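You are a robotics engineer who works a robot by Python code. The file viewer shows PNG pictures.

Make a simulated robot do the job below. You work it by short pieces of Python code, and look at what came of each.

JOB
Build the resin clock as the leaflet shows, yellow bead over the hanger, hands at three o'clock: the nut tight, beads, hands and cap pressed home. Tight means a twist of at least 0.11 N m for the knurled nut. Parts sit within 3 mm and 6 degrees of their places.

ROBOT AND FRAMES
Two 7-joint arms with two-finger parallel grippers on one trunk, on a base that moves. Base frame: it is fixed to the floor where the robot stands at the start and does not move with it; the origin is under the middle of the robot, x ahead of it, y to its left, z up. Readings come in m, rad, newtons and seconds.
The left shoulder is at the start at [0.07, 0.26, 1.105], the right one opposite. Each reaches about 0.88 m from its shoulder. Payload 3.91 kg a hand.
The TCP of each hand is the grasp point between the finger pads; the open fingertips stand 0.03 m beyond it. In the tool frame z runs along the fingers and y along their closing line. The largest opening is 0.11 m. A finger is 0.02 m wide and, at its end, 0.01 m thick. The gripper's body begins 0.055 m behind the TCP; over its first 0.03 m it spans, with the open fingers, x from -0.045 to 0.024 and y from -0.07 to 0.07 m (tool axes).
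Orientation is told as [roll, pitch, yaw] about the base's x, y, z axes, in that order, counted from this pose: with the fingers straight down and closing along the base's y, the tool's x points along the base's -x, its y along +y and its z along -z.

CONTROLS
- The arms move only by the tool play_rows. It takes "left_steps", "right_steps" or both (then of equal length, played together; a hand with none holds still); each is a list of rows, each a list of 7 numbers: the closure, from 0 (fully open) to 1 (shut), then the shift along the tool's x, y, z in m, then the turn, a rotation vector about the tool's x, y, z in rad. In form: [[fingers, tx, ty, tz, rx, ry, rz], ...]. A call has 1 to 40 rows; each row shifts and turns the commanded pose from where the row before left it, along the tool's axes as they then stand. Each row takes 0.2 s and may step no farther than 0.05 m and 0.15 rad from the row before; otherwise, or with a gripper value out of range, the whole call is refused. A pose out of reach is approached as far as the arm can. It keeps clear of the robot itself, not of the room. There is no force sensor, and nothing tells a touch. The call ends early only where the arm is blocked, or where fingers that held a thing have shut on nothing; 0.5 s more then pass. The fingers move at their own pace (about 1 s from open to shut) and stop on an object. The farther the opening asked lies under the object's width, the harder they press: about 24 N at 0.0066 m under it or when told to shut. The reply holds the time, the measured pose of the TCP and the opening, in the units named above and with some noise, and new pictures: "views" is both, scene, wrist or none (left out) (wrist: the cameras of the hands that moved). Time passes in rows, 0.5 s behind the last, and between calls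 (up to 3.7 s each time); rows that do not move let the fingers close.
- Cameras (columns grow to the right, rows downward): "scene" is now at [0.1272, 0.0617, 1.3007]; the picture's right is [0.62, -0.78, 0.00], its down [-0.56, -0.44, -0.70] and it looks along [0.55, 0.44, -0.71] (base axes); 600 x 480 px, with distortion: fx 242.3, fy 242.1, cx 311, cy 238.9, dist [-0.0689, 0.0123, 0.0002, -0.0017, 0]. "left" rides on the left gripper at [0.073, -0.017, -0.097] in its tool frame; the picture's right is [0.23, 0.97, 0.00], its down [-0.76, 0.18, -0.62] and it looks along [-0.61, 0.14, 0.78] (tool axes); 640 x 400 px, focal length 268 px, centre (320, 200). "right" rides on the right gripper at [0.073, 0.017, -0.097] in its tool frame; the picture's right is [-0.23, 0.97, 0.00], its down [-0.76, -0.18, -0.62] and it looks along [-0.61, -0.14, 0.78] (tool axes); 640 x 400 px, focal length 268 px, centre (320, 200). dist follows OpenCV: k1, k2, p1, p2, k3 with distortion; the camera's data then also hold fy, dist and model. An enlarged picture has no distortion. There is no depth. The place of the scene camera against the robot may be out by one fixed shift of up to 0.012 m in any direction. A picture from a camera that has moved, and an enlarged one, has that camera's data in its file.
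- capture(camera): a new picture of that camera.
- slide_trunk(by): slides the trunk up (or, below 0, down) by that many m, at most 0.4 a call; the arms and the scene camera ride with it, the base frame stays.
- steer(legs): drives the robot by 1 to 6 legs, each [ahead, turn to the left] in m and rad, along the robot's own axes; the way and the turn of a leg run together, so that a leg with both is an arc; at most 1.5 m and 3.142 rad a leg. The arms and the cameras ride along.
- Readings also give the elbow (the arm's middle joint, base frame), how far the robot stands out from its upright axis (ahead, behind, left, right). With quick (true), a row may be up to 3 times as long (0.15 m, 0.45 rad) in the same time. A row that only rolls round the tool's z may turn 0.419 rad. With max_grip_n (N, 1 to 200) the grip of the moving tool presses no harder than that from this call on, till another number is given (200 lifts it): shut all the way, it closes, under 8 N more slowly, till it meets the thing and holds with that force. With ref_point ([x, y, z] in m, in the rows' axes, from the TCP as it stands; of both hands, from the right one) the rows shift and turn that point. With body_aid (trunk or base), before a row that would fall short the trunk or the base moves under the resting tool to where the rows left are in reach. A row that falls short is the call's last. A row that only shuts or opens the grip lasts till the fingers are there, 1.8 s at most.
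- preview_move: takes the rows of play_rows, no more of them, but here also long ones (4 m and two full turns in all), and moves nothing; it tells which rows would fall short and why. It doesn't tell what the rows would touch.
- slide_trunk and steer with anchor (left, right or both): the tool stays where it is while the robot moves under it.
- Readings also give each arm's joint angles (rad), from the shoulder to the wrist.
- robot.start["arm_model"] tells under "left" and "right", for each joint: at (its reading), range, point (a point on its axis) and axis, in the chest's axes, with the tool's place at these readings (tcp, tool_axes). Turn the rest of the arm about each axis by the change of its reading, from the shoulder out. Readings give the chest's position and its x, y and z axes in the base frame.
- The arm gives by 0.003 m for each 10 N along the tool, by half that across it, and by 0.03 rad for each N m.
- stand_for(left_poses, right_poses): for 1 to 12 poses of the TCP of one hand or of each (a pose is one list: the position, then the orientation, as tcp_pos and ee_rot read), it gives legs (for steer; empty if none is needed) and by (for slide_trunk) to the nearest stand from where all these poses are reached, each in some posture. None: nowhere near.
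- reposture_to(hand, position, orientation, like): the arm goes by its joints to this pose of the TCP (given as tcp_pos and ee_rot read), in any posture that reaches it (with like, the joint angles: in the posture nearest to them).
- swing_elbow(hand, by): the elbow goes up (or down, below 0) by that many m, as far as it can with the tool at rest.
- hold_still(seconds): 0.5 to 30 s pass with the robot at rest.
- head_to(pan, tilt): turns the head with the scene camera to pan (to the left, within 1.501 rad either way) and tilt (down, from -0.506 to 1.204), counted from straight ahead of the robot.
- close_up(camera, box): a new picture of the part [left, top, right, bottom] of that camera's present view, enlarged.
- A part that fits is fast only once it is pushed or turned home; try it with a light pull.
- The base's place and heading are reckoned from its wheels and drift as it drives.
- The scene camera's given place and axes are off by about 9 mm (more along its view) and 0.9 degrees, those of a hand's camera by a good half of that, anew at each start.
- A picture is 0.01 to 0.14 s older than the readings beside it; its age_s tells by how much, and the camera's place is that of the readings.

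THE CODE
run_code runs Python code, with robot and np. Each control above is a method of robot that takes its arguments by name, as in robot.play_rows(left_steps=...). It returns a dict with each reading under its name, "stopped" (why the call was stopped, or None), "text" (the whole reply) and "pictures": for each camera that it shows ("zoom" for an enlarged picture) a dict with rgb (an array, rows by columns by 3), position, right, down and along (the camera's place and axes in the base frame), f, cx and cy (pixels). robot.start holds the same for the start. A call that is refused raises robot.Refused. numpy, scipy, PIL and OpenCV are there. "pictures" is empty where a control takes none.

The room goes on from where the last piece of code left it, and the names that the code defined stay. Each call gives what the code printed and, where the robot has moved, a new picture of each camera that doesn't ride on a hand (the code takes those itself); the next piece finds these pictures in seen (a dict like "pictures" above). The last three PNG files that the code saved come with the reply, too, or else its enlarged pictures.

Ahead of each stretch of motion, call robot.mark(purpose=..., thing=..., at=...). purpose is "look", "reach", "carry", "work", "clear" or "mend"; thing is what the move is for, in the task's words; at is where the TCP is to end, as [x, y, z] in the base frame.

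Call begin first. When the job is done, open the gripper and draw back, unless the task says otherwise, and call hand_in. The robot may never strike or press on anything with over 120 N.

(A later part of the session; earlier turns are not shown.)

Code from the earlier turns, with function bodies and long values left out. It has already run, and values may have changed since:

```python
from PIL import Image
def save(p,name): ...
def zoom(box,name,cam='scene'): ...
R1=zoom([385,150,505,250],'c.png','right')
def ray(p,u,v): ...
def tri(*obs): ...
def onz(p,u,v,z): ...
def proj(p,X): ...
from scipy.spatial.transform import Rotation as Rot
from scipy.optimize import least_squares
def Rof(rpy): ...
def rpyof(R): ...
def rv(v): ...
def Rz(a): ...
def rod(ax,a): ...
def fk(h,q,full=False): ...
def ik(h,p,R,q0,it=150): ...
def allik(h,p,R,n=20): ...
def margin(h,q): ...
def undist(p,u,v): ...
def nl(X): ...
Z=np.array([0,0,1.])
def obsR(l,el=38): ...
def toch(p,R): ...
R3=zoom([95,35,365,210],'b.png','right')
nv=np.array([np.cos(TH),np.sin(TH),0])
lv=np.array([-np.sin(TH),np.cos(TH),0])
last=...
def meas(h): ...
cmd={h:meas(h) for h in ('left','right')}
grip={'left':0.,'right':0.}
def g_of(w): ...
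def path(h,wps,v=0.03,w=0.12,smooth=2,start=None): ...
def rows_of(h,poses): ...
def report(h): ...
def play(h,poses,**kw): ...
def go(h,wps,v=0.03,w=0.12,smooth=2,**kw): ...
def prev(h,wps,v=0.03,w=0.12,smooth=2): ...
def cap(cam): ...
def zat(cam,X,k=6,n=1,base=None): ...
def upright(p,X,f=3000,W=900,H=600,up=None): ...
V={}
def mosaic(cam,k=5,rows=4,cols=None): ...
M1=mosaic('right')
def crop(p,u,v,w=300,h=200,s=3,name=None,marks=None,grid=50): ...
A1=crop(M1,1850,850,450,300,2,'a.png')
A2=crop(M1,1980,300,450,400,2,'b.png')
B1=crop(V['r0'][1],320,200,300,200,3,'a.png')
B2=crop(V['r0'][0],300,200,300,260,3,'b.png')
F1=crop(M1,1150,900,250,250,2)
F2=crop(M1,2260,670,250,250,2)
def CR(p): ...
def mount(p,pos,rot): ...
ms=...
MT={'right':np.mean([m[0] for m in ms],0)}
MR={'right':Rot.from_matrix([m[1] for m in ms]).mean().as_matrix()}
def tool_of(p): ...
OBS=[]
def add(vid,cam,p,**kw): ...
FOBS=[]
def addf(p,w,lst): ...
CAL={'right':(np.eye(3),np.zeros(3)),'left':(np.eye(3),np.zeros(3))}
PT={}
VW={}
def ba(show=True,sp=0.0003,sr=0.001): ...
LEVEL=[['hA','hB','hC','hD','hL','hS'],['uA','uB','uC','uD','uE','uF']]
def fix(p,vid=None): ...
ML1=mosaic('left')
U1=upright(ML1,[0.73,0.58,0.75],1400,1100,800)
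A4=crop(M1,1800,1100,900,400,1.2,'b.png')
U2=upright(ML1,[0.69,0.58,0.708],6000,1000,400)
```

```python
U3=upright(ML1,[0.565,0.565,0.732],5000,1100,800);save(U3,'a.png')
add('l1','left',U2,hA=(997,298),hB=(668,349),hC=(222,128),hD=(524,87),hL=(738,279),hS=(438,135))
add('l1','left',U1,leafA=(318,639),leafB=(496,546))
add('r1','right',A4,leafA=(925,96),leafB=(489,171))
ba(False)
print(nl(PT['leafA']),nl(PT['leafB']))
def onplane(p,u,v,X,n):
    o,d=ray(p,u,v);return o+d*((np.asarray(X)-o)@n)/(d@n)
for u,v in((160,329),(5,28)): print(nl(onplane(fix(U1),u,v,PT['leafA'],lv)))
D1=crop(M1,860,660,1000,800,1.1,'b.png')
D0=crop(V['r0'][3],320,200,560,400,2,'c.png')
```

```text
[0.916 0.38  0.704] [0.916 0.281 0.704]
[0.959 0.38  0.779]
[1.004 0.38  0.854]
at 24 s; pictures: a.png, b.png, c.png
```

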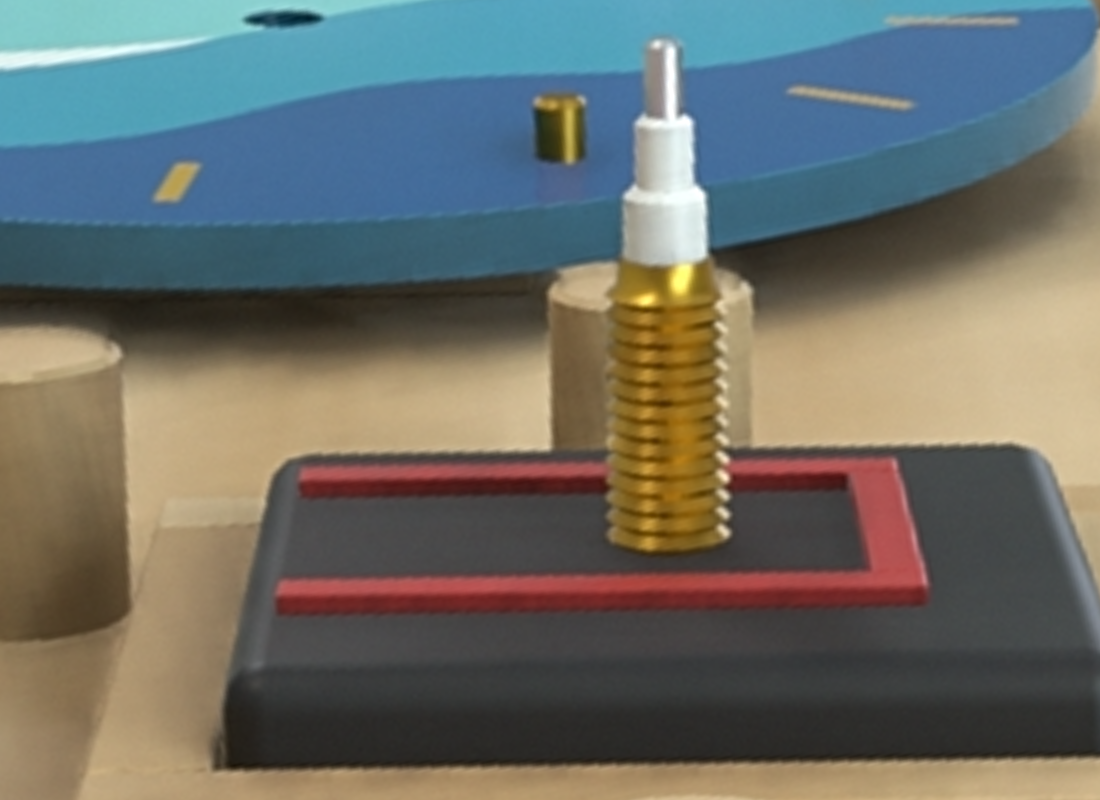

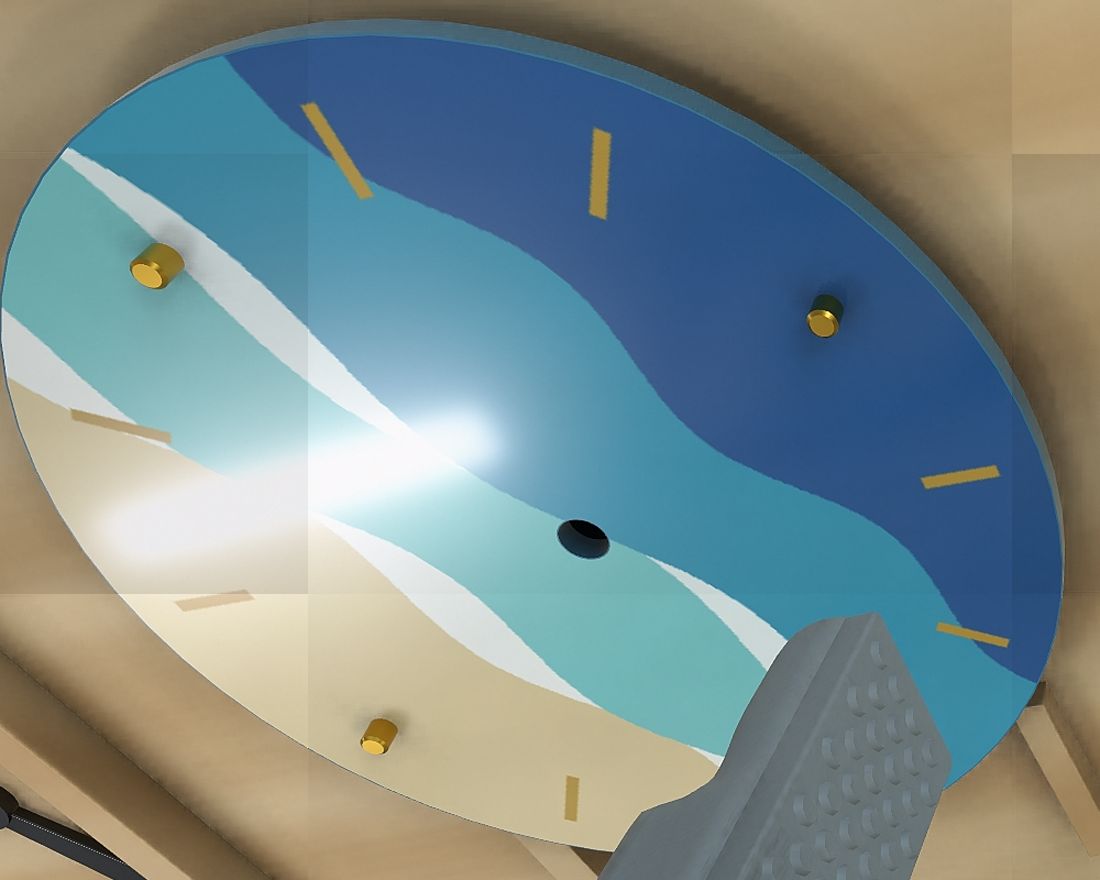

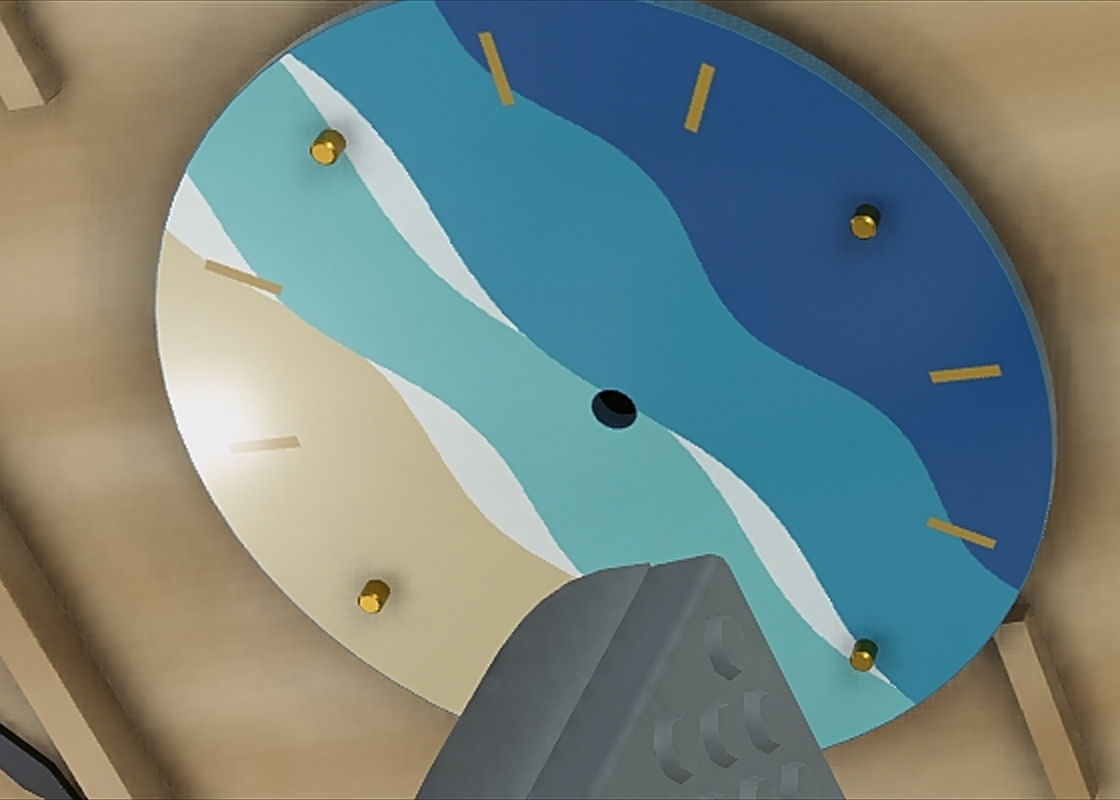

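```python
add('l1','left',U3,uA=(897,460),uB=(927,585),uC=(276,596),uD=(301,467),uE=(848,473),uF=(868,570),tip=(663,41),t7=(177,182),t5=(851,98),t4=(952,21),dH=(283,19),p6=(560,98))
add('l1','left',U1,p9=(883.5,428),p12=(1012,386))
add('r1','right',D1,t4=(337,150),t5=(600,174),t7=(960,477),t8=(973,635),t2=(121,426),t1=(214,601),dH=(583,539),p3=(147,274),p6=(823,323),p12=(375,743))
add('r0','right',D0,t4=(497,69),t5=(699,98),t7=(965,374),t8=(961,533),t2=(243,277),t1=(265,445),dH=(614,409),p3=(324,152),p6=(864,226),p12=(370,602),p9=(862,660))
ba()
def yawR(a): return Rof([0,0,a])
hdir=PT['hS']-PT['hL'];hdir[2]=0;hdir/=np.linalg.norm(hdir);hy=np.arctan2(hdir[1],hdir[0]);print(np.degrees(hy))
G=PT['hL']+0.040*hdir
pa=G+Z*(0.03+0.03)
prev('right',[(pa+Z*0.03,yawR(hy),g_of(0.036)),(pa,None,None),(pa-Z*0.032,None,None)])
```

```text
cost 20.65842296553943 hw 0.00972205770874345
R [-6.4  0.4  1.3 -1.8 -1.2 -1.4] [0.3 0.3 0.3 1.6 1.7 1.7]
L [ 6.   0.1 -0.8 -4.3 -4.6 17.1] [1.  0.9 0.8 2.  2.3 2.2]
l1 [ 0.02  0.02 -0.    0.02 -0.2  -0.06]
r0 [ 0.03  0.01 -0.01  0.34  0.35 -0.37]
r1 [-0.05 -0.03  0.02 -0.61 -0.41  0.58]
finger res [0.09 0.05 0.07 0.05]
dH [0.6718 0.372  0.7213] [0.6 0.6 0.7] [0.05 0.04 0.08]
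green [0.6762 0.6202 0.7119] [0.7 0.6 0.8] [0.04 0.12]
hA [0.6663 0.5702 0.7057] [0.6 0.5 0.7] [0.09 0.1  0.08]
hB [0.6756 0.5916 0.7058] [0.6 0.5 0.7] [0.02 0.22 0.1 ]
hC [0.7338 0.5668 0.7056] [0.7 0.6 0.7] [0.11 0.03 0.09]
hD [0.7244 0.5452 0.7057] [0.7 0.6 0.7] [0.05 0.09 0.09]
hL [0.6818 0.5763 0.7057] [0.6 0.5 0.7] [0.1  0.1  0.07]
hS [0.7204 0.5597 0.7057] [0.7 0.6 0.7] [0.06 0.11 0.09]
leafA [0.7317 0.6687 0.704 ] [0.8 0.6 0.8] [0.02 0.02]
leafB [0.7657 0.5755 0.7037] [0.7 0.6 0.7] [0.1  0.08]
p12 [0.7212 0.3221 0.73  ] [0.8 0.7 0.8] [0.12 0.12 0.15]
p3 [0.6204 0.3233 0.7295] [0.7 0.7 1. ] [0.02 0.06]
p6 [0.6214 0.423  0.7238] [0.5 0.5 0.7] [0.16 0.03 0.17]
p9 [0.7218 0.4223 0.7254] [0.7 0.6 0.7] [0.1  0.16]
t1 [0.6891 0.3032 0.7263] [0.9 0.7 1. ] [0.02 0.04]
t2 [0.6524 0.3028 0.7248] [0.8 0.7 1. ] [0.01 0.02]
t4 [0.6018 0.3539 0.7209] [0.6 0.5 0.7] [0.05 0.07 0.28]
t5 [0.6022 0.3911 0.7191] [0.6 0.5 0.7] [0.12 0.03 0.13]
t7 [0.6536 0.4416 0.7177] [0.6 0.5 0.7] [0.1  0.03 0.07]
t8 [0.6906 0.4416 0.7188] [1.1 0.6 1.4] [0.03 0.08]
tip [0.5631 0.5651 0.7552] [0.5 0.4 0.6] [0.03 0.1  0.08]
uA [0.5535 0.5447 0.7232] [0.5 0.4 0.6] [0.12 0.1  0.14]
uB [0.5428 0.5747 0.7232] [0.5 0.5 0.6] [0.03 0.09 0.01]
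uC [0.5813 0.5886 0.7232] [0.5 0.5 0.6] [0.08 0.21 0.04]
uD [0.592  0.5585 0.7232] [0.5 0.5 0.6] [0.08 0.12 0.09]
uE [0.5556 0.5492 0.7232] [0.5 0.4 0.6] [0.02 0.04 0.03]
uF [0.5472 0.5727 0.7232] [0.5 0.5 0.6] [0.07 0.12 0.11]
-23.23985854827615
every row is in reach
at 24 s; pictures: scene
```

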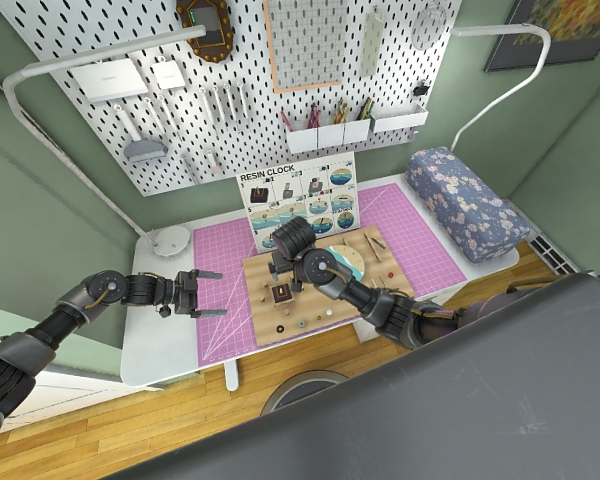

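```python
pa=G+Z*0.045
robot.mark(purpose='reach',thing='hanger',at=(G+Z*0.029).tolist())
go('right',[(pa+Z*0.03-0.01*nv,yawR(hy),g_of(0.036)),(pa,None,None,0.015)],smooth=3)
M2=mosaic('right',5,3,[1,2,3]);print(tool_of(M2)[0],rpyof(tool_of(M2)[1]))
A5=crop(M2,1650,600,800,900,1,'a.png')
ML2=mosaic('left',5,3,[1,2,3]);U4=upright(ML2,[0.72,0.56,0.77],1400,900,800);save(U4,'b.png')
U5=upright(ML2,[0.705,0.57,0.715],5000,1100,600);save(U5,'c.png');print(ML2['position']-ML1['position'])
```

```text
right t 26.9 pos [0.7174 0.561  0.7501] err mm [-1.2  0.5 -0.6] rot [0.002, 0.0, -0.399] rerr [ 0.002 -0.001  0.007] w 0.0355 q [0.667, -0.248, -0.197, 0.724, 0.442, -1.41, 0.67] chest [0.1188, 0.4153, 1.2849]  
[0.7182 0.5609 0.749 ] [-0.0008 -0.0014 -0.4007]
[0.     0.0001 0.0001]
at 27 s; pictures: scene, a.png, b.png, c.png
```

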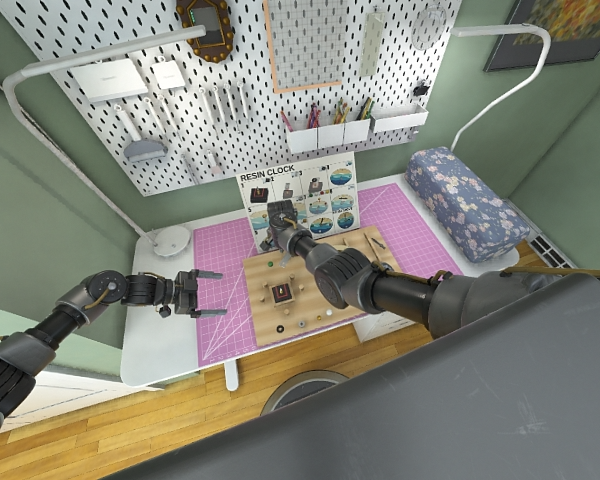

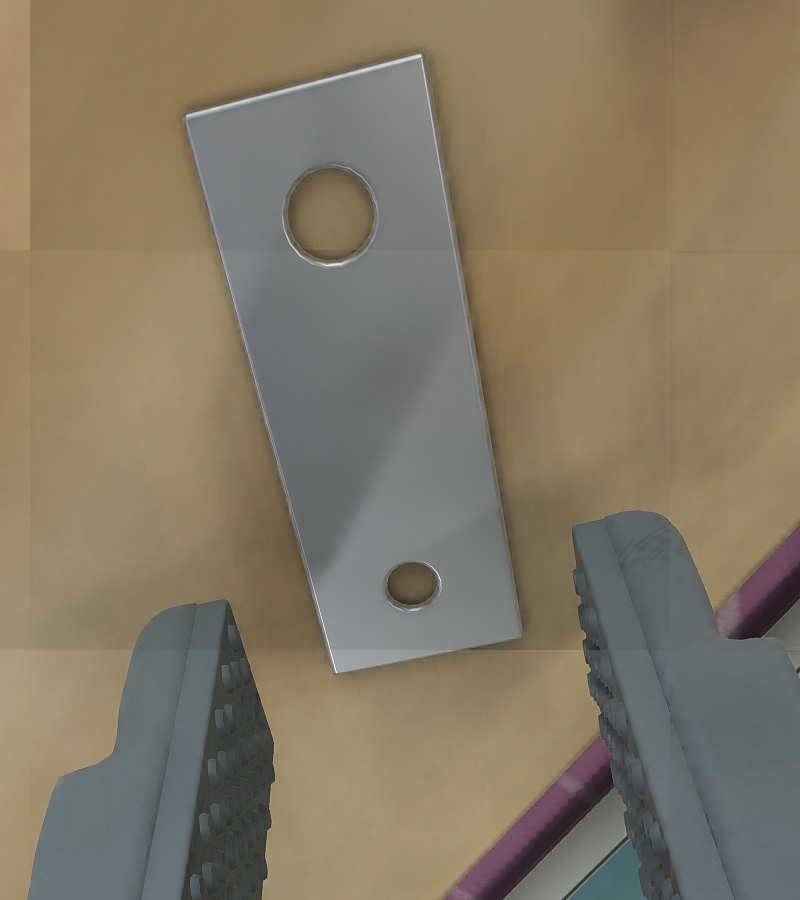

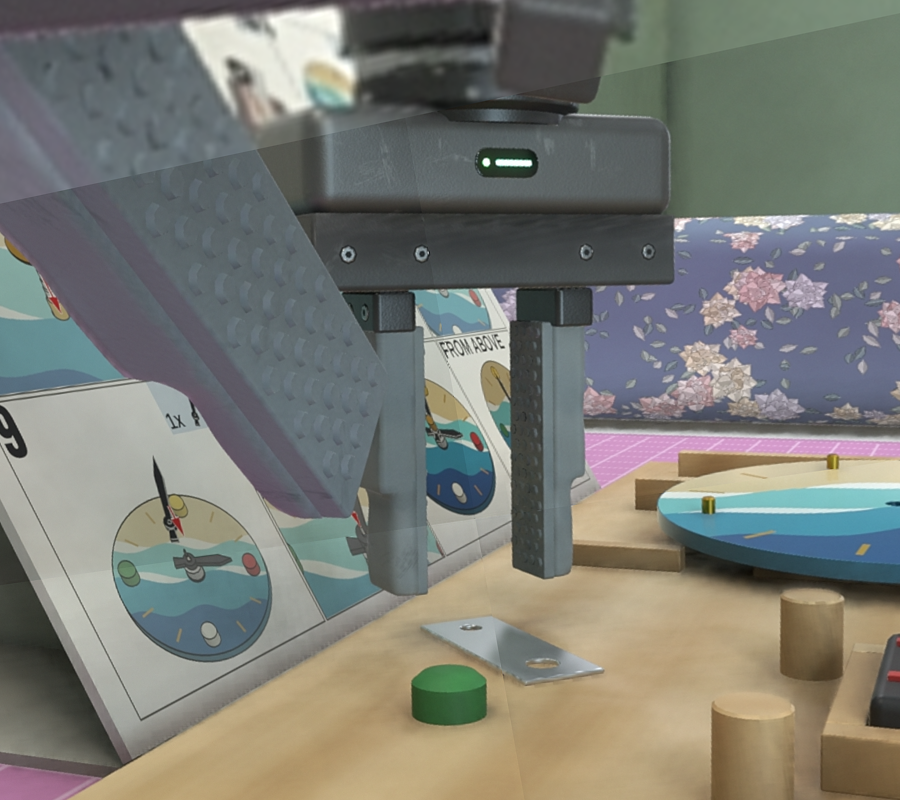

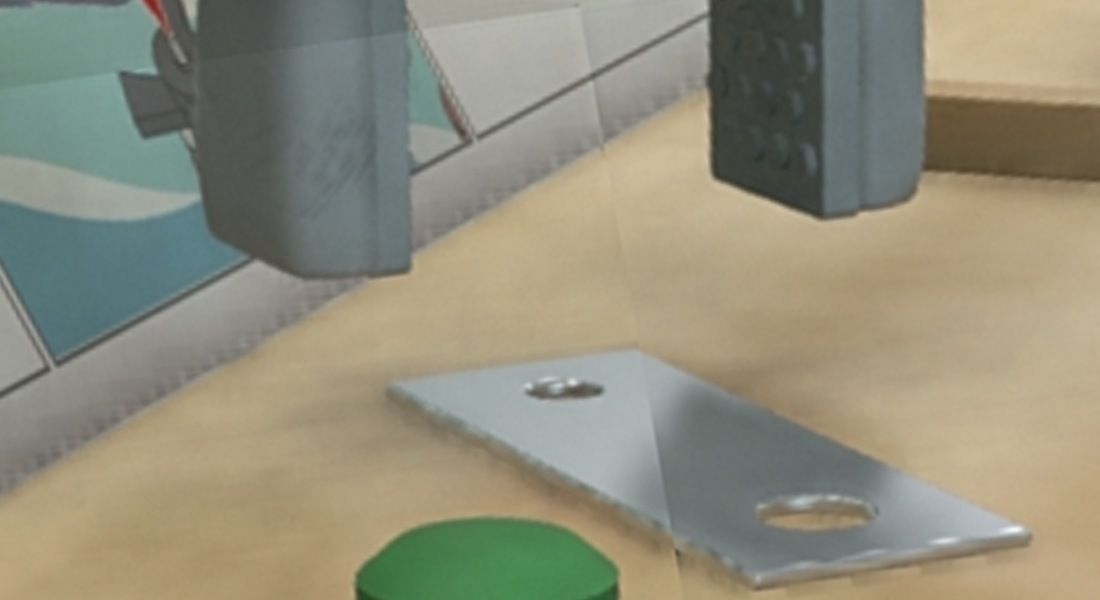

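```python
add('r2','right',A5,hA=(186,119),hB=(424,55),hC=(522,637),hD=(335,674),hL=(330,215.5),hS=(413,586.5),fa=(229,598),fb=(274,741),fc=(572,525))
add('l2','left',U5,fc=(411,273),fa=(823,219),fb=(711,177),hL=(816,512),hS=(564,389),hA=(1033,529),hB=(757,571),hC=(386,383),hD=(637,349))
addf(A5,0.0355,[(1,-1,229,598),(-1,-1,274,741),(1,1,572,525)])
ba(sp=0.0005,sr=0.0015)
for i in range(3): print(tool_of(cap('right'))[0])
```

```text
cost 43.11774542922414 hw 0.009604983804362784
R [-6.4  0.9  1.6  1.  -0.6 -2.6] [0.3 0.3 0.3 1.8 1.8 1.7]
L [ 6.4 -2.1 -1.3 -4.7 -3.8 15. ] [1.  1.  0.9 2.  2.3 2.3]
l1 [-0.32  0.23 -0.04 -0.07 -0.48  0.09]
l2 [ 0.38 -0.18 -0.01  0.09  0.06 -0.19]
r0 [ 0.14  0.17  0.14  0.25  0.31 -0.28]
r1 [-0.28 -0.12 -1.19 -0.67 -0.12  0.77]
r2 [ 0.07 -0.1   0.9  -0.26 -0.04  0.4 ]
finger res [0.12 0.28 0.13 0.08 0.26 0.52 0.77]
dH [0.672  0.3717 0.7192] [0.6 0.5 0.9] [0.06 0.05 0.1 ]
fa [0.7033 0.547  0.7178] [0.5 0.5 0.8] [0.01 0.02]
fb [0.7208 0.5396 0.7178] [0.6 0.5 0.9] [0.02 0.07]
fc [0.7178 0.5813 0.7176] [0.6 0.5 0.9] [0.05 0.13]
green [0.6761 0.6206 0.7095] [0.7 0.5 1. ] [0.04 0.12]
hA [0.6663 0.5704 0.7033] [0.5 0.4 0.8] [0.08 0.15 0.16 0.14 0.19]
hB [0.6754 0.5919 0.7034] [0.5 0.4 0.8] [0.04 0.25 0.11 0.04 0.06]
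hC [0.7338 0.567  0.7032] [0.6 0.5 0.9] [0.11 0.08 0.12 0.03 0.04]
hD [0.7245 0.5454 0.7033] [0.6 0.5 0.8] [0.05 0.14 0.12 0.08 0.04]
hL [0.6816 0.5765 0.7033] [0.5 0.4 0.8] [0.22 0.03 0.06 0.11 0.07]
hS [0.7203 0.56   0.7033] [0.6 0.5 0.8] [0.06 0.15 0.1  0.05 0.06]
leafA [0.7315 0.6692 0.7015] [0.7 0.5 0.9] [0. 0.]
leafB [0.7657 0.5758 0.7012] [0.6 0.5 0.9] [0.11 0.09]
p12 [0.7216 0.3218 0.7279] [0.8 0.7 0.9] [0.11 0.12 0.16]
p3 [0.6206 0.3229 0.7277] [0.8 0.7 1.2] [0.03 0.09]
p6 [0.6215 0.4227 0.7217] [0.5 0.5 0.9] [0.14 0.04 0.2 ]
p9 [0.722  0.4223 0.7231] [0.6 0.5 0.9] [0.09 0.15]
t1 [0.6895 0.3028 0.7243] [0.9 0.8 1.2] [0.01 0.03]
t2 [0.6527 0.3024 0.7229] [0.8 0.8 1.2] [0.01 0.04]
t4 [0.6019 0.3534 0.7189] [0.6 0.6 0.9] [0.06 0.08 0.28]
t5 [0.6022 0.3907 0.7171] [0.5 0.5 0.9] [0.12 0.03 0.1 ]
t7 [0.6537 0.4415 0.7155] [0.5 0.5 0.8] [0.1  0.04 0.06]
t8 [0.6908 0.4415 0.7166] [1.1 0.5 1.5] [0.02 0.07]
tip [0.5629 0.5652 0.7532] [0.4 0.4 0.8] [0.02 0.12 0.05]
uA [0.5533 0.5448 0.721 ] [0.4 0.4 0.8] [0.11 0.1  0.12]
uB [0.5425 0.5749 0.721 ] [0.4 0.4 0.8] [0.05 0.13 0.04]
uC [0.5811 0.5888 0.721 ] [0.5 0.4 0.8] [0.08 0.19 0.04]
uD [0.5918 0.5586 0.721 ] [0.4 0.4 0.8] [0.07 0.13 0.08]
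uE [0.5553 0.5493 0.721 ] [0.4 0.4 0.8] [0.02 0.03 0.02]
uF [0.5469 0.5728 0.7211] [0.4 0.4 0.8] [0.08 0.09 0.14]
[0.7182 0.5609 0.749 ]
[0.7182 0.5609 0.749 ]
[0.7182 0.5609 0.749 ]
at 27 s; pictures: none, as the robot has not moved
```

```python
import inspect
def ba(show=True,sp=0.0005,sr=0.0015):
    names=sorted({o[2] for o in OBS if sum(x[2]==o[2] for x in OBS)>1});views=sorted({o[0] for o in OBS})
    ob=[o for o in OBS if o[2] in names]
    X0=[]
    for n in names:
        A=np.zeros((3,3));b=np.zeros(3)
        for o in ob:
            if o[2]==n: d=o[4]@o[5];M=np.eye(3)-np.outer(d,d);A+=M;b+=M@o[3]
        X0.append(PT[n] if n in PT else np.linalg.solve(A,b))
    ni=np.array([names.index(o[2]) for o in ob]);vi=np.array([views.index(o[0]) for o in ob]);ci=np.array([o[1]=='left' for o in ob],int)
    O=np.array([o[3] for o in ob]);C=np.array([o[4] for o in ob]);D=np.array([o[5] for o in ob]);nv_=len(views);N=14
    def res(x,parts=False):
        c=x[:12].reshape(2,6);hw=x[12];po=x[13];vw=x[N:N+6*nv_].reshape(-1,6);X=x[N+6*nv_:].reshape(-1,3)
        Y=Rot.from_rotvec(-vw[vi,3:]).apply(X[ni]-O-vw[vi,:3]);Y=np.einsum('nji,nj->ni',C,Y)-c[ci,:3];Y=Rot.from_rotvec(-c[ci,3:]).apply(Y)
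        ds=np.linalg.norm(Y,axis=1)[:,None];e=(Y/ds-D)
        f=[]
        for sx,y,d in FOBS:
            Yf=rv(-c[0,3:])@(MR['right'].T@(np.array([sx*hw,y+np.sign(y)*po,0.03])-MT['right'])-c[0,:3]);f.append(Yf-d*np.linalg.norm(Yf))
        f=np.array(f)
        if parts: return e*ds,f
        lev=[]
        for grp in LEVEL:
            zz=[X[names.index(n),2] for n in grp if n in names]
            if len(zz)>1: lev+=list((np.array(zz)-np.mean(zz))/0.0001)
        return np.r_[(e*ds/(0.00005+0.0002*ds)).ravel(),f.ravel()/0.00015,c[:,:3].ravel()/0.004,c[:,3:].ravel()/0.008,(hw-0.01)/0.002,po/0.002,vw[:,:3].ravel()/sp,vw[:,3:].ravel()/sr,lev]
    x0=np.r_[np.zeros(12),0.01,0,np.zeros(6*nv_),np.ravel(X0)]
    s=least_squares(res,x0,x_scale=1e-3,loss='soft_l1',f_scale=2.);x=s.x
    sd=np.sqrt(np.diag(np.linalg.inv(s.jac.T@s.jac)))
    for i,h in enumerate(('right','left')): CAL[h]=(rv(x[6*i+3:6*i+6]),x[6*i:6*i+3])
    for i,v in enumerate(views): VW[v]=x[N+6*i:N+6+6*i]
    for i,n in enumerate(names): PT[n]=x[N+6*nv_+3*i:][:3]
    if show:
        print('cost',s.cost,'hw,po',x[12:14]*1e3);print('R',(x[:6]*1e3).round(1),(sd[:6]*1e3).round(1));print('L',(x[6:12]*1e3).round(1),(sd[6:12]*1e3).round(1))
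        for v in views: print(v,(VW[v]*1e3).round(2))
        e,f=res(x,True);print('finger res',(np.linalg.norm(f,axis=1)*1e3).round(2))
        for i,n in enumerate(names):
            if show is True or n in show: print(n,PT[n],(sd[N+6*nv_+3*i:][:3]*1e3).round(1),(np.linalg.norm(e[ni==i],axis=1)*1e3).round(2))
ba(['fa','fb','fc','hL','hS','hA','tip','uA','dH'])
def true_tool(q):
    """tool pose that belongs to a calibrated right picture"""
    dR,dt=CAL['right'];C=CR(q)@dR.T;R=C@MR['right'].T;return q['position']-C@dt-R@MT['right'],R
p,R=true_tool(fix(M2,'r2'));print(p,rpyof(R))
```

```text
cost 38.699503301630834 hw,po [9.7529 0.7934]
R [-6.8  1.3 -0.7  1.2  0.8 -2. ] [0.3 0.3 0.5 1.8 1.7 1.4]
L [ 5.  -0.3 -2.  -4.1 -3.4 15.5] [1.  1.  0.9 2.  2.1 2.2]
l1 [-0.33  0.23 -0.01 -0.03 -0.47  0.11]
l2 [ 0.38 -0.17 -0.01  0.08  0.04 -0.2 ]
r0 [ 0.06  0.08  0.21 -0.01  0.16 -0.19]
r1 [-0.1   0.2  -1.19 -0.54 -0.29  0.82]
r2 [-0.   -0.35  0.71 -0.52  0.16  0.32]
finger res [0.18 0.19 0.14 0.11 0.16 0.39 0.14]
dH [0.6709 0.3718 0.7208] [0.6 0.6 0.9] [0.06 0.05 0.09]
fa [0.7022 0.5472 0.7195] [0.6 0.5 0.9] [0.01 0.02]
fb [0.7197 0.5397 0.7195] [0.6 0.5 0.9] [0.02 0.07]
fc [0.7167 0.5815 0.7194] [0.6 0.5 0.9] [0.05 0.14]
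hA [0.6652 0.5705 0.7051] [0.5 0.5 0.8] [0.08 0.16 0.16 0.14 0.19]
hL [0.6804 0.5767 0.7051] [0.5 0.5 0.9] [0.22 0.03 0.06 0.11 0.06]
hS [0.7192 0.5602 0.7051] [0.6 0.5 0.9] [0.05 0.14 0.1  0.04 0.06]
tip [0.5617 0.5653 0.7549] [0.5 0.4 0.8] [0.02 0.1  0.05]
uA [0.5521 0.5448 0.7228] [0.5 0.4 0.8] [0.11 0.09 0.12]
[0.7182 0.5605 0.7497] [-0.0014 -0.0015 -0.4004]
at 27 s; pictures: none, as the robot has not moved
```

```python
def rel(d,g=None,v=0.01,dR=None,smooth=2,**kw):
    return go('right',[(cmd['right'][0]+np.array(d),None if dR is None else dR@cmd['right'][1],g,v)],smooth=smooth,**kw)
rel(-0.001*hdir-0.0158*Z,g_of(0.030),0.008)
def side(X,f=6000,W=1000,H=500,name=None,n=2,k=6):
    z=zat('left',np.asarray(X)-LOFF,k,n);u=upright(z,np.asarray(X)-LOFF,f,W,H)
    if name: save(u,name)
    return u
LOFF=np.zeros(3)
U6=side([0.712,0.565,0.706],name='a.png')
A6=zat('right',(335,135),5,2);save(A6,'b.png');print(tool_of(A6)[0])
```

```text
right t 28.0 pos [0.7173 0.5609 0.7352] err mm [-0.3 -0.   0.3] rot [0.0, -0.001, -0.405] rerr [-0.    -0.001  0.001] w 0.0295 q [0.689, -0.257, -0.161, 0.63, 0.407, -1.335, 0.695] chest [0.1178, 0.4146, 1.2857]  
[0.7176 0.5622 0.7338]
at 28 s; pictures: scene, a.png, b.png
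```

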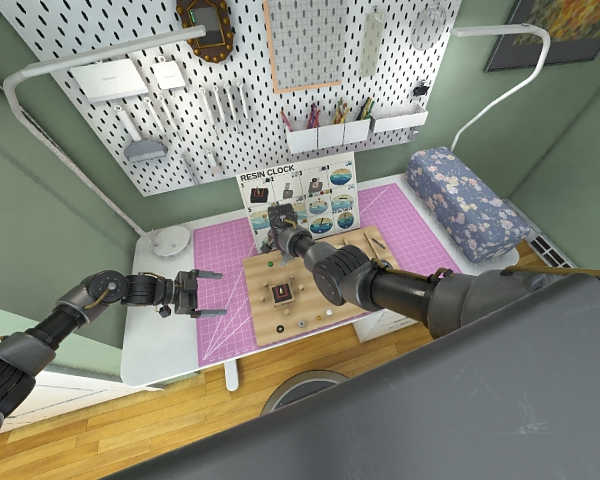

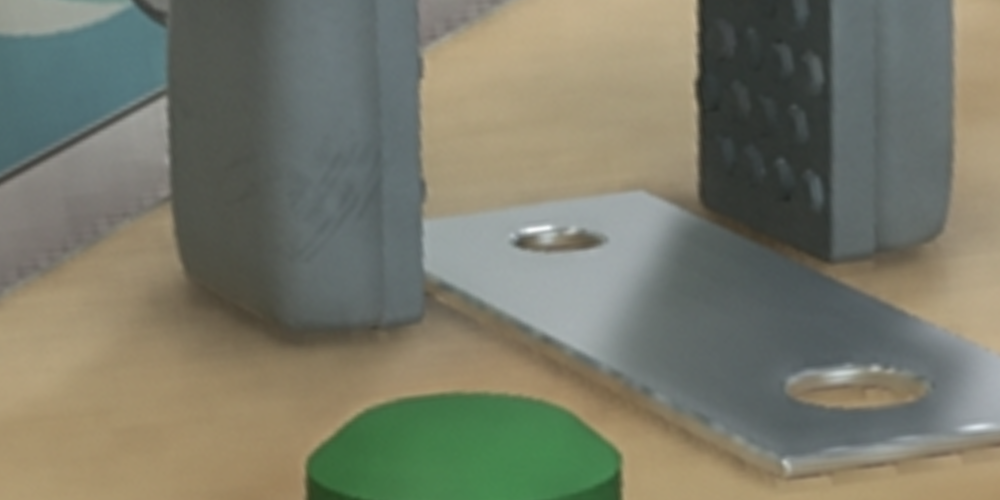

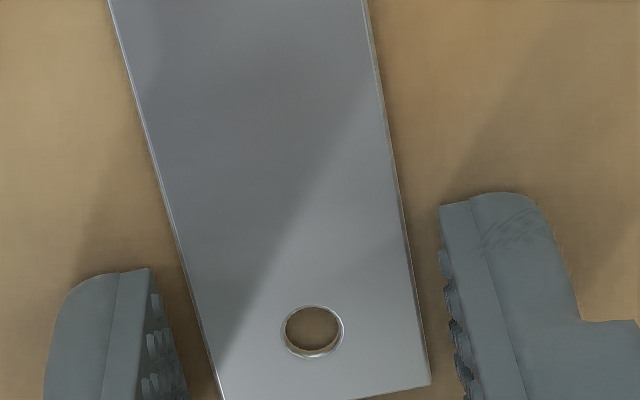

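```python
def reg(p,pts):
    """calibrated picture, shifted sideways so that known points fall where they are seen"""
    q=fix(p);A=np.eye(3)*0.02;b=np.zeros(3)
    for X,u,v in pts:
        X=PT[X] if isinstance(X,str) else X
        o,d=ray(q,u,v);M=np.eye(3)-np.outer(d,d);A=A+M*10;b=b+10*M@(X-o)
    s=np.linalg.solve(A,b);q['position']=q['position']+s;q['shift']=s
    return q
qa=reg(A6,[('hS',312.5,332),('hC',431,384)]);qb=reg(U6,[('hS',559,237),('hL',857,387),('hB',785,455),('hD',641,190)])
print(qa['shift'],qb['shift'])
print(tri((qa,149,267),(qb,833,262)),tri((qa,438,206),(qb,424,322)))
```

```text
[ 0.0003 -0.0016 -0.0001] [-0.0005  0.0016 -0.0009]
(array([0.7028, 0.5502, 0.704 ]), [0.0, 0.0]) (array([0.715 , 0.5789, 0.7039]), [0.0, 0.0])
at 28 s; pictures: none, as the robot has not moved
```

```python
p,R=cmd['right']
play('right',[(p-0.0003*Z,R,grip['right']),(p-0.0003*Z,R,1.0)],max_grip_n=12)
U7=side([0.712,0.565,0.706],name='a.png')
if last['right_width']>0.018:
    robot.mark(purpose='carry',thing='hanger',at=(PT['tip']+0.04*nv+Z*(-0.003)).tolist())
    rel(0.02*Z,v=0.007)
    U8=side([0.705,0.57,0.72],5000,name='b.png')
```

```text
right t 29.0 pos [0.7176 0.5613 0.7352] err mm [-0.   0.4  0.6] rot [0.0, -0.001, -0.405] rerr [-0.    -0.001  0.001] w 0.0236 q [0.689, -0.257, -0.159, 0.628, 0.405, -1.333, 0.695] chest [0.1181, 0.4147, 1.2856]  
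right t 30.2 pos [0.719  0.5615 0.7543] err mm [ 1.4  0.6 -0.3] rot [0.0, -0.001, -0.405] rerr [-0.    -0.001  0.001] w 0.0235 q [0.667, -0.248, -0.204, 0.737, 0.454, -1.424, 0.667] chest [0.1185, 0.4161, 1.2844]
at 30 s; pictures: scene, a.png, b.png
```

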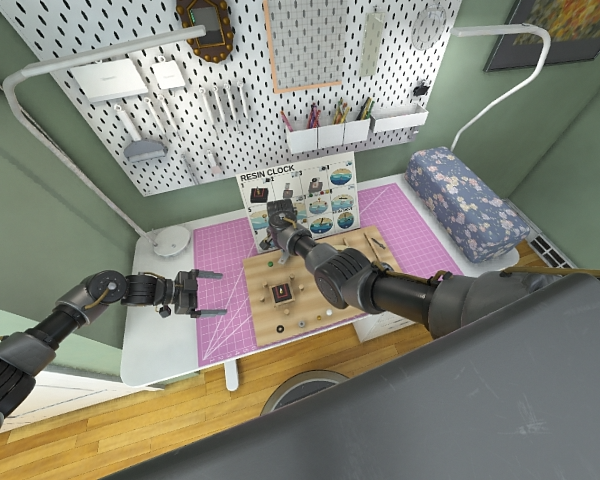

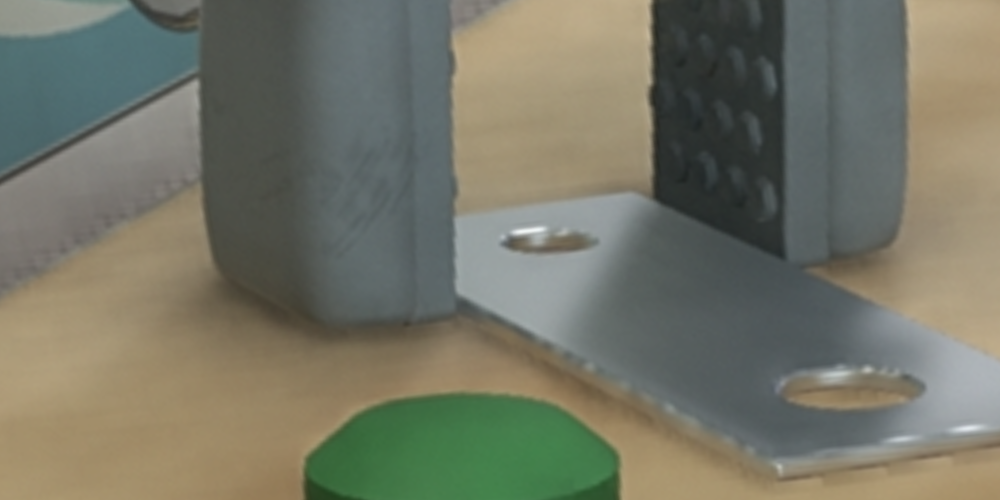

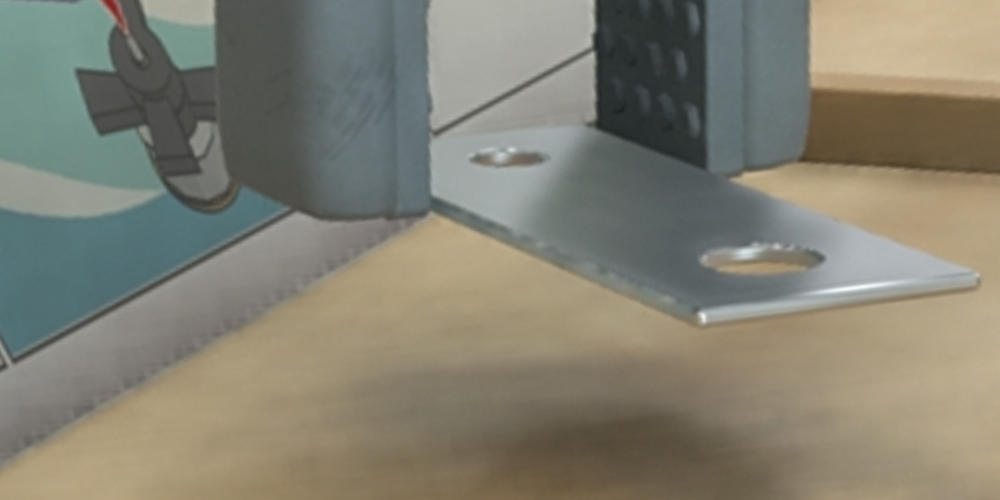

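```python
ud=(PT['uC']+PT['uD']-PT['uA']-PT['uB']);ud[2]=0;ud/=np.linalg.norm(ud);UY=np.arctan2(ud[1],ud[0]);ul=np.cross(Z,ud);print(np.degrees(UY))
TIP=PT['tip'].copy()
pt=TIP+0.0402*ud+Z*(0.03+0.004+0.0005)
p,R=cmd['right']
go('right',[(p+(pt-p)*0.35+Z*0.028,yawR(hy+0.35*(UY-hy)),None,0.02),(pt+Z*0.008,yawR(UY),None,0.02),(pt,None,None,0.008)],smooth=3)
A7=zat('right',(325,70),2.6,2);save(crop(A7,320,200,640,400,1.5),'a.png');A7=crop(A7,320,200,640,400,1.5);print(tool_of(A7)[0],rpyof(tool_of(A7)[1]))
U9=side(TIP+0.012*ud-0.012*Z,4500,1100,750,name='b.png',k=5)
```

```text
19.80375954949666
right t 34.8 pos [0.5995 0.5786 0.7874] err mm [-0.  -0.3 -2. ] rot [0.001, 0.005, 0.349] rerr [-0.001  0.005  0.003] w 0.0235 q [1.042, 0.03, -1.431, 1.061, -1.393, -0.511, 2.567] chest [0.1186, 0.4162, 1.2844]  
[0.5998 0.579  0.7889] [0.0028 0.0012 0.3491]
at 35 s; pictures: scene, a.png, b.png
```

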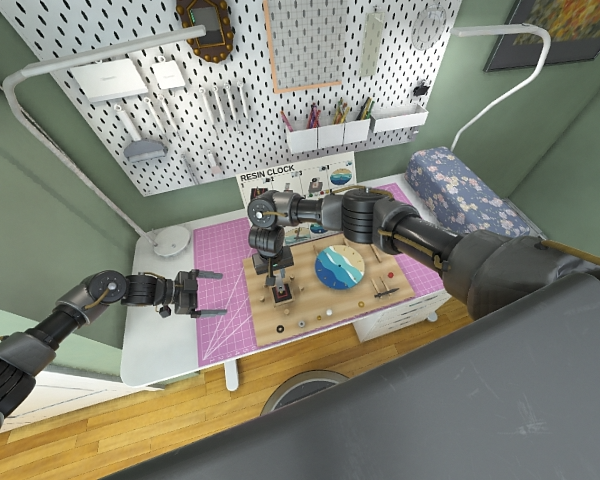

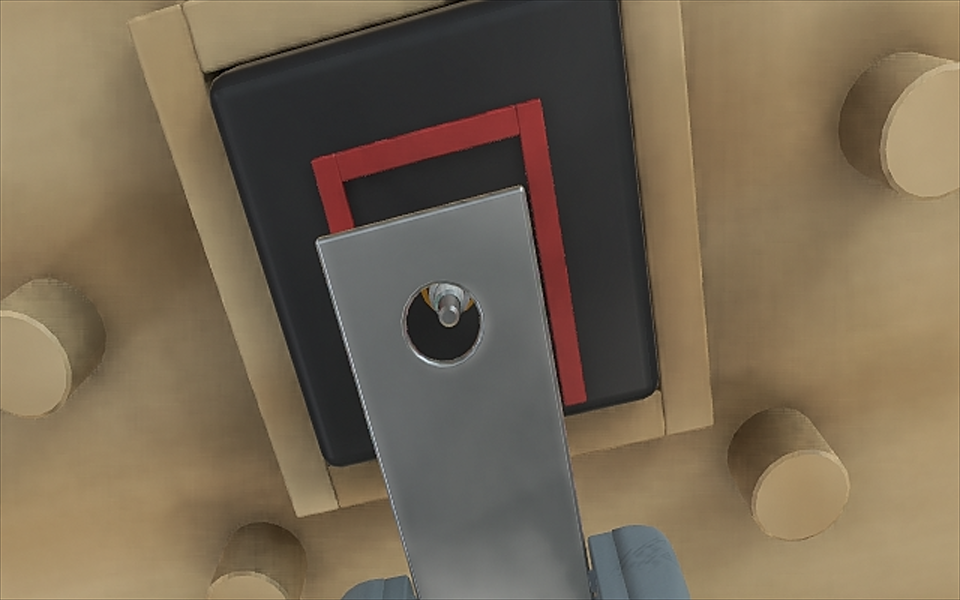

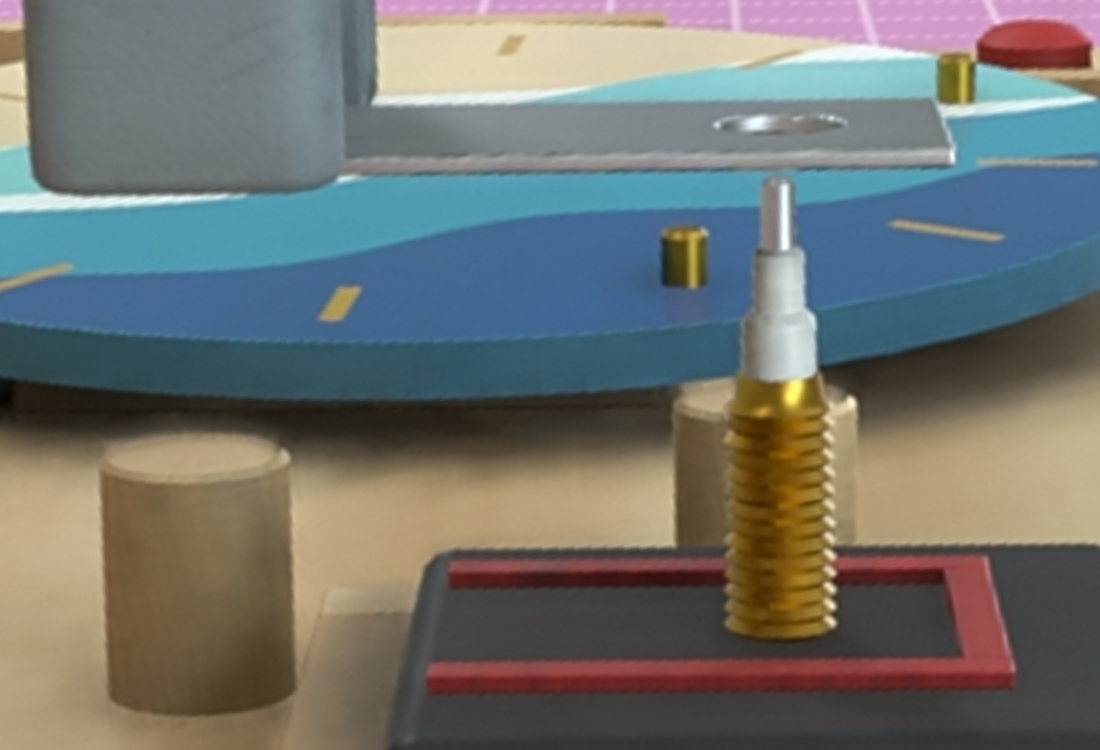

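```python
add('r3','right',A7,tip=(448,315),xL=(443,324),uA=(311,161),uB=(541,100),uC=(586,402),uE=(343,182),uF=(520,135),xA=(315,241),xB=(524,187),wC=(713,424))
add('l3','left',U9,xL=(781,124),tip=(778,177),uB=(1014,673),uA=(988,557),uC=(428,677),uD=(450,561),xB=(955,148),xA=(936,99),t7=(340,304),t5=(946,230),p6=(685,230),p3=(957,57))
ba(['tip','xL','xA','xB','uA','uB','uC','uD','p3','p6'],sp=0.0007,sr=0.002)
TIP=PT['tip'].copy()
d=PT['xL']-TIP;print('hole-tip',d@ud*1e3,d@ul*1e3,d[2]*1e3)
e=PT['xB']-PT['xA'];print('yaw',np.degrees(np.arctan2(-e[0],e[1])))
qa=fix(A7,'r3');e=onz(qa,588,585,PT['xL'][2])-onz(qa,524,187,PT['xL'][2]);print(np.degrees(np.arctan2(e[1],e[0])));e=onz(qa,414,595,PT['xL'][2])-onz(qa,315,241,PT['xL'][2]);print(np.degrees(np.arctan2(e[1],e[0])))
qb=fix(U9,'l3')
for nm,u,v in[('tip',778,177),('min top',780,251),('hour top',780,315),('cone top',780,373),('cone bot',780,408),('base',780,626)]: print(nm,onplane(qb,u,v,TIP,ul))
print(np.linalg.norm(qb['position']-TIP)/4500*np.array([33,50,72,88,110,135])*1e3)
```

```text
cost 44.9389990662733 hw,po [9.7515 0.808 ]
R [-6.8  1.5 -0.7  2.4  0.7 -1.9] [0.3 0.3 0.5 2.  2.  1.4]
L [ 4.5 -0.4 -2.  -3.9 -2.7 16.4] [1.  1.  1.  2.  2.2 2.2]
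l1 [-0.02  0.21  0.21 -0.78 -0.18 -0.38]
l2 [ 0.72 -0.4   0.18 -0.35  0.   -0.55]
l3 [-0.6   0.29 -0.44  1.29 -0.59  0.82]
r0 [ 0.25  0.16  0.35  0.17 -0.45  0.14]
r1 [-0.29  0.3  -1.14 -0.27 -1.54  1.15]
r2 [-0.17 -0.3   1.06 -0.39  0.53  0.57]
r3 [ 0.13 -0.27 -0.27 -1.04  1.52 -0.66]
finger res [0.18 0.17 0.13 0.12 0.16 0.4  0.13]
p3 [0.62   0.3225 0.7285] [0.7 0.7 1. ] [0.09 0.19 0.07]
p6 [0.6203 0.423  0.7237] [0.6 0.5 0.9] [0.12 0.05 0.21 0.08]
tip [0.5616 0.5653 0.7553] [0.5 0.4 0.8] [0.03 0.05 0.07 0.05 0.09]
uA [0.552  0.5449 0.7231] [0.5 0.5 0.8] [0.09 0.1  0.14 0.06 0.09]
uB [0.5413 0.5751 0.7232] [0.5 0.5 0.8] [0.07 0.2  0.06 0.05 0.11]
uC [0.5797 0.5889 0.7232] [0.5 0.5 0.8] [0.07 0.24 0.04 0.07 0.14]
uD [0.5905 0.5588 0.7232] [0.5 0.5 0.8] [0.08 0.12 0.06 0.04]
xA [0.5546 0.5495 0.759 ] [0.5 0.4 0.8] [0.01 0.03]
xB [0.5465 0.572  0.7592] [0.5 0.4 0.8] [0.03 0.07]
xL [0.5616 0.5648 0.7591] [0.5 0.4 0.8] [0.01 0.03]
hole-tip -0.15379677000695596 -0.5546737808705923 3.8099195334564406
yaw 19.888254300873584
19.34207222066698
19.50109651602747
tip [0.5616 0.5654 0.7554]
min top [0.5615 0.5653 0.75  ]
hour top [0.5616 0.5653 0.7453]
cone top [0.5616 0.5653 0.7411]
cone bot [0.5616 0.5654 0.7385]
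base [0.5617 0.5654 0.7222]
[2.3614 3.5778 5.1521 6.297  7.8713 9.6602]
at 35 s; pictures: none, as the robot has not moved
```

```python
p,R=cmd['right']
p=p+0.0007*ul+0.00015*ud
go('right',[(p-0.006*Z,Rz(0.004)@R,None),(p-0.0165*Z,None,None)],v=0.006)
def rz_(c,k,name=None,s=1.5,n=2):
    z=crop(zat('right',c,k,n),320,200,640,400,s)
    if name: save(z,name)
    return z
A8=rz_((320,70),3.2,'a.png');U10=side(TIP+0.012*ud-0.012*Z,4500,1100,750,name='b.png',k=5)
```

```text
right t 36.2 pos [0.5992 0.5806 0.7726] err mm [-0.3  1.  -0.3] rot [0.003, 0.003, 0.347] rerr [ 0.002  0.004 -0.003] w 0.0235 q [1.047, 0.014, -1.51, 1.014, -1.314, -0.461, 2.545] chest [0.1192, 0.4165, 1.2867]
at 36 s; pictures: scene, a.png, b.png
```

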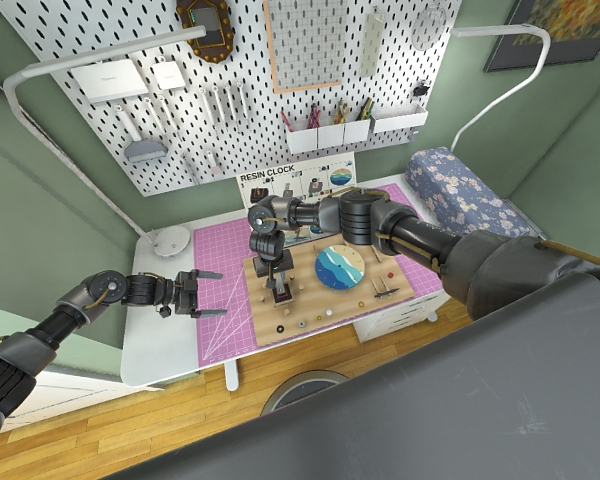

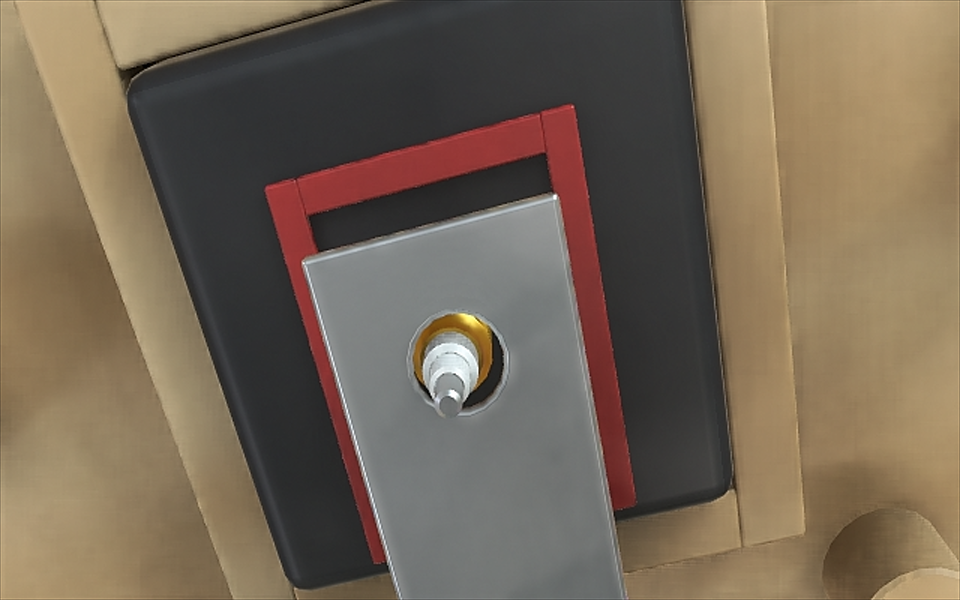

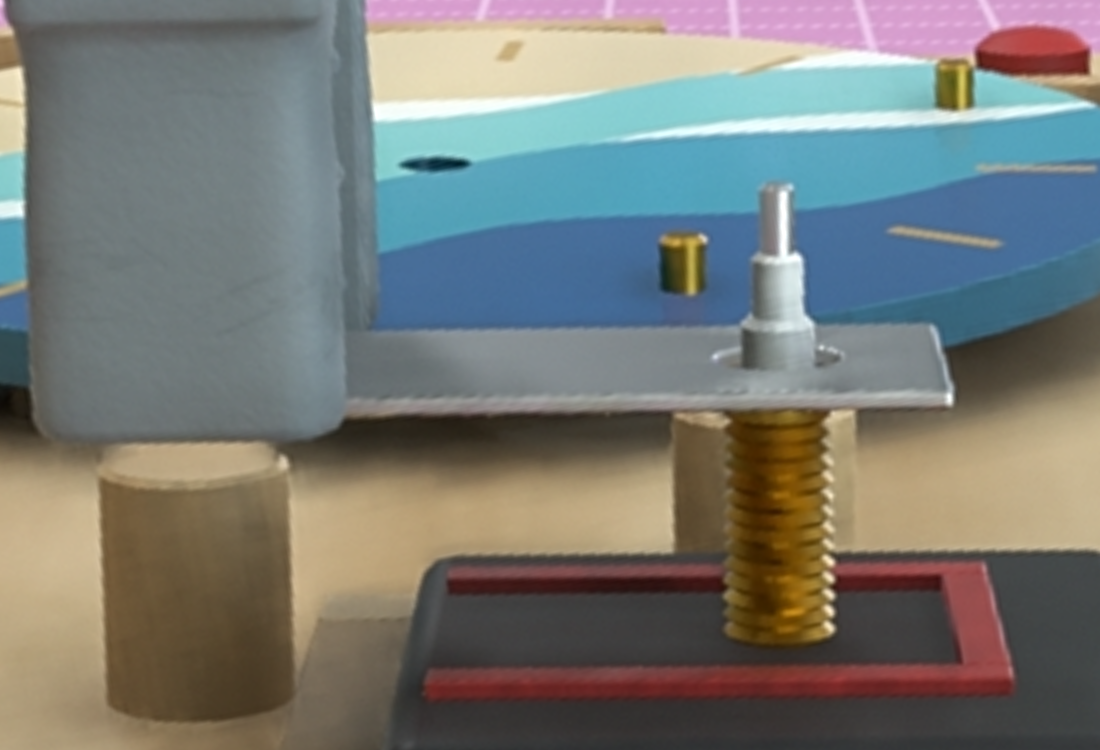

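```python
qa=reg(A8,[('tip',449,404),('uA',265,187),('uB',575,106),('uC',636,505)]);qb=reg(U10,[('tip',776,184),('uB',1013,679),('uC',425,683)])
x,_=tri((qa,458,363),(qb,778,357));d=x-TIP;print(d@ud*1e3,d@ul*1e3,x[2],qa['shift'],qb['shift'])
for a,b in(((625,595),(558,195)),((397,595),(302,264))):
    e=onz(qa,*a,x[2])-onz(qa,*b,x[2]);print(np.degrees(np.arctan2(e[1],e[0])))
p,R=cmd['right'];dz=x[2]-0.7236
p=p-0.85*(d@ul)*ul-(d@ud)*ud
go('right',[(p-0.003*Z,None,None),(p-dz*Z,None,None)],v=0.004)
A9=rz_((320,80),3.0,'a.png');U11=side(TIP+0.012*ud-0.02*Z,4500,1100,750,name='b.png',k=5)
```

```text
0.02664110977962727 0.6980227634870091 0.74288941963707 [-0.0006 -0.0001  0.0002] [-0.0004  0.0006 -0.0006]
19.679588214650284
19.87600406495755
right t 37.9 pos [0.6012 0.5784 0.7534] err mm [ 1.6 -0.6 -0.2] rot [0.003, 0.003, 0.347] rerr [ 0.002  0.004 -0.003] w 0.0235 q [1.023, 0.002, -1.527, 0.953, -1.262, -0.457, 2.487] chest [0.1191, 0.4165, 1.2867]
at 38 s; pictures: scene, a.png, b.png
```

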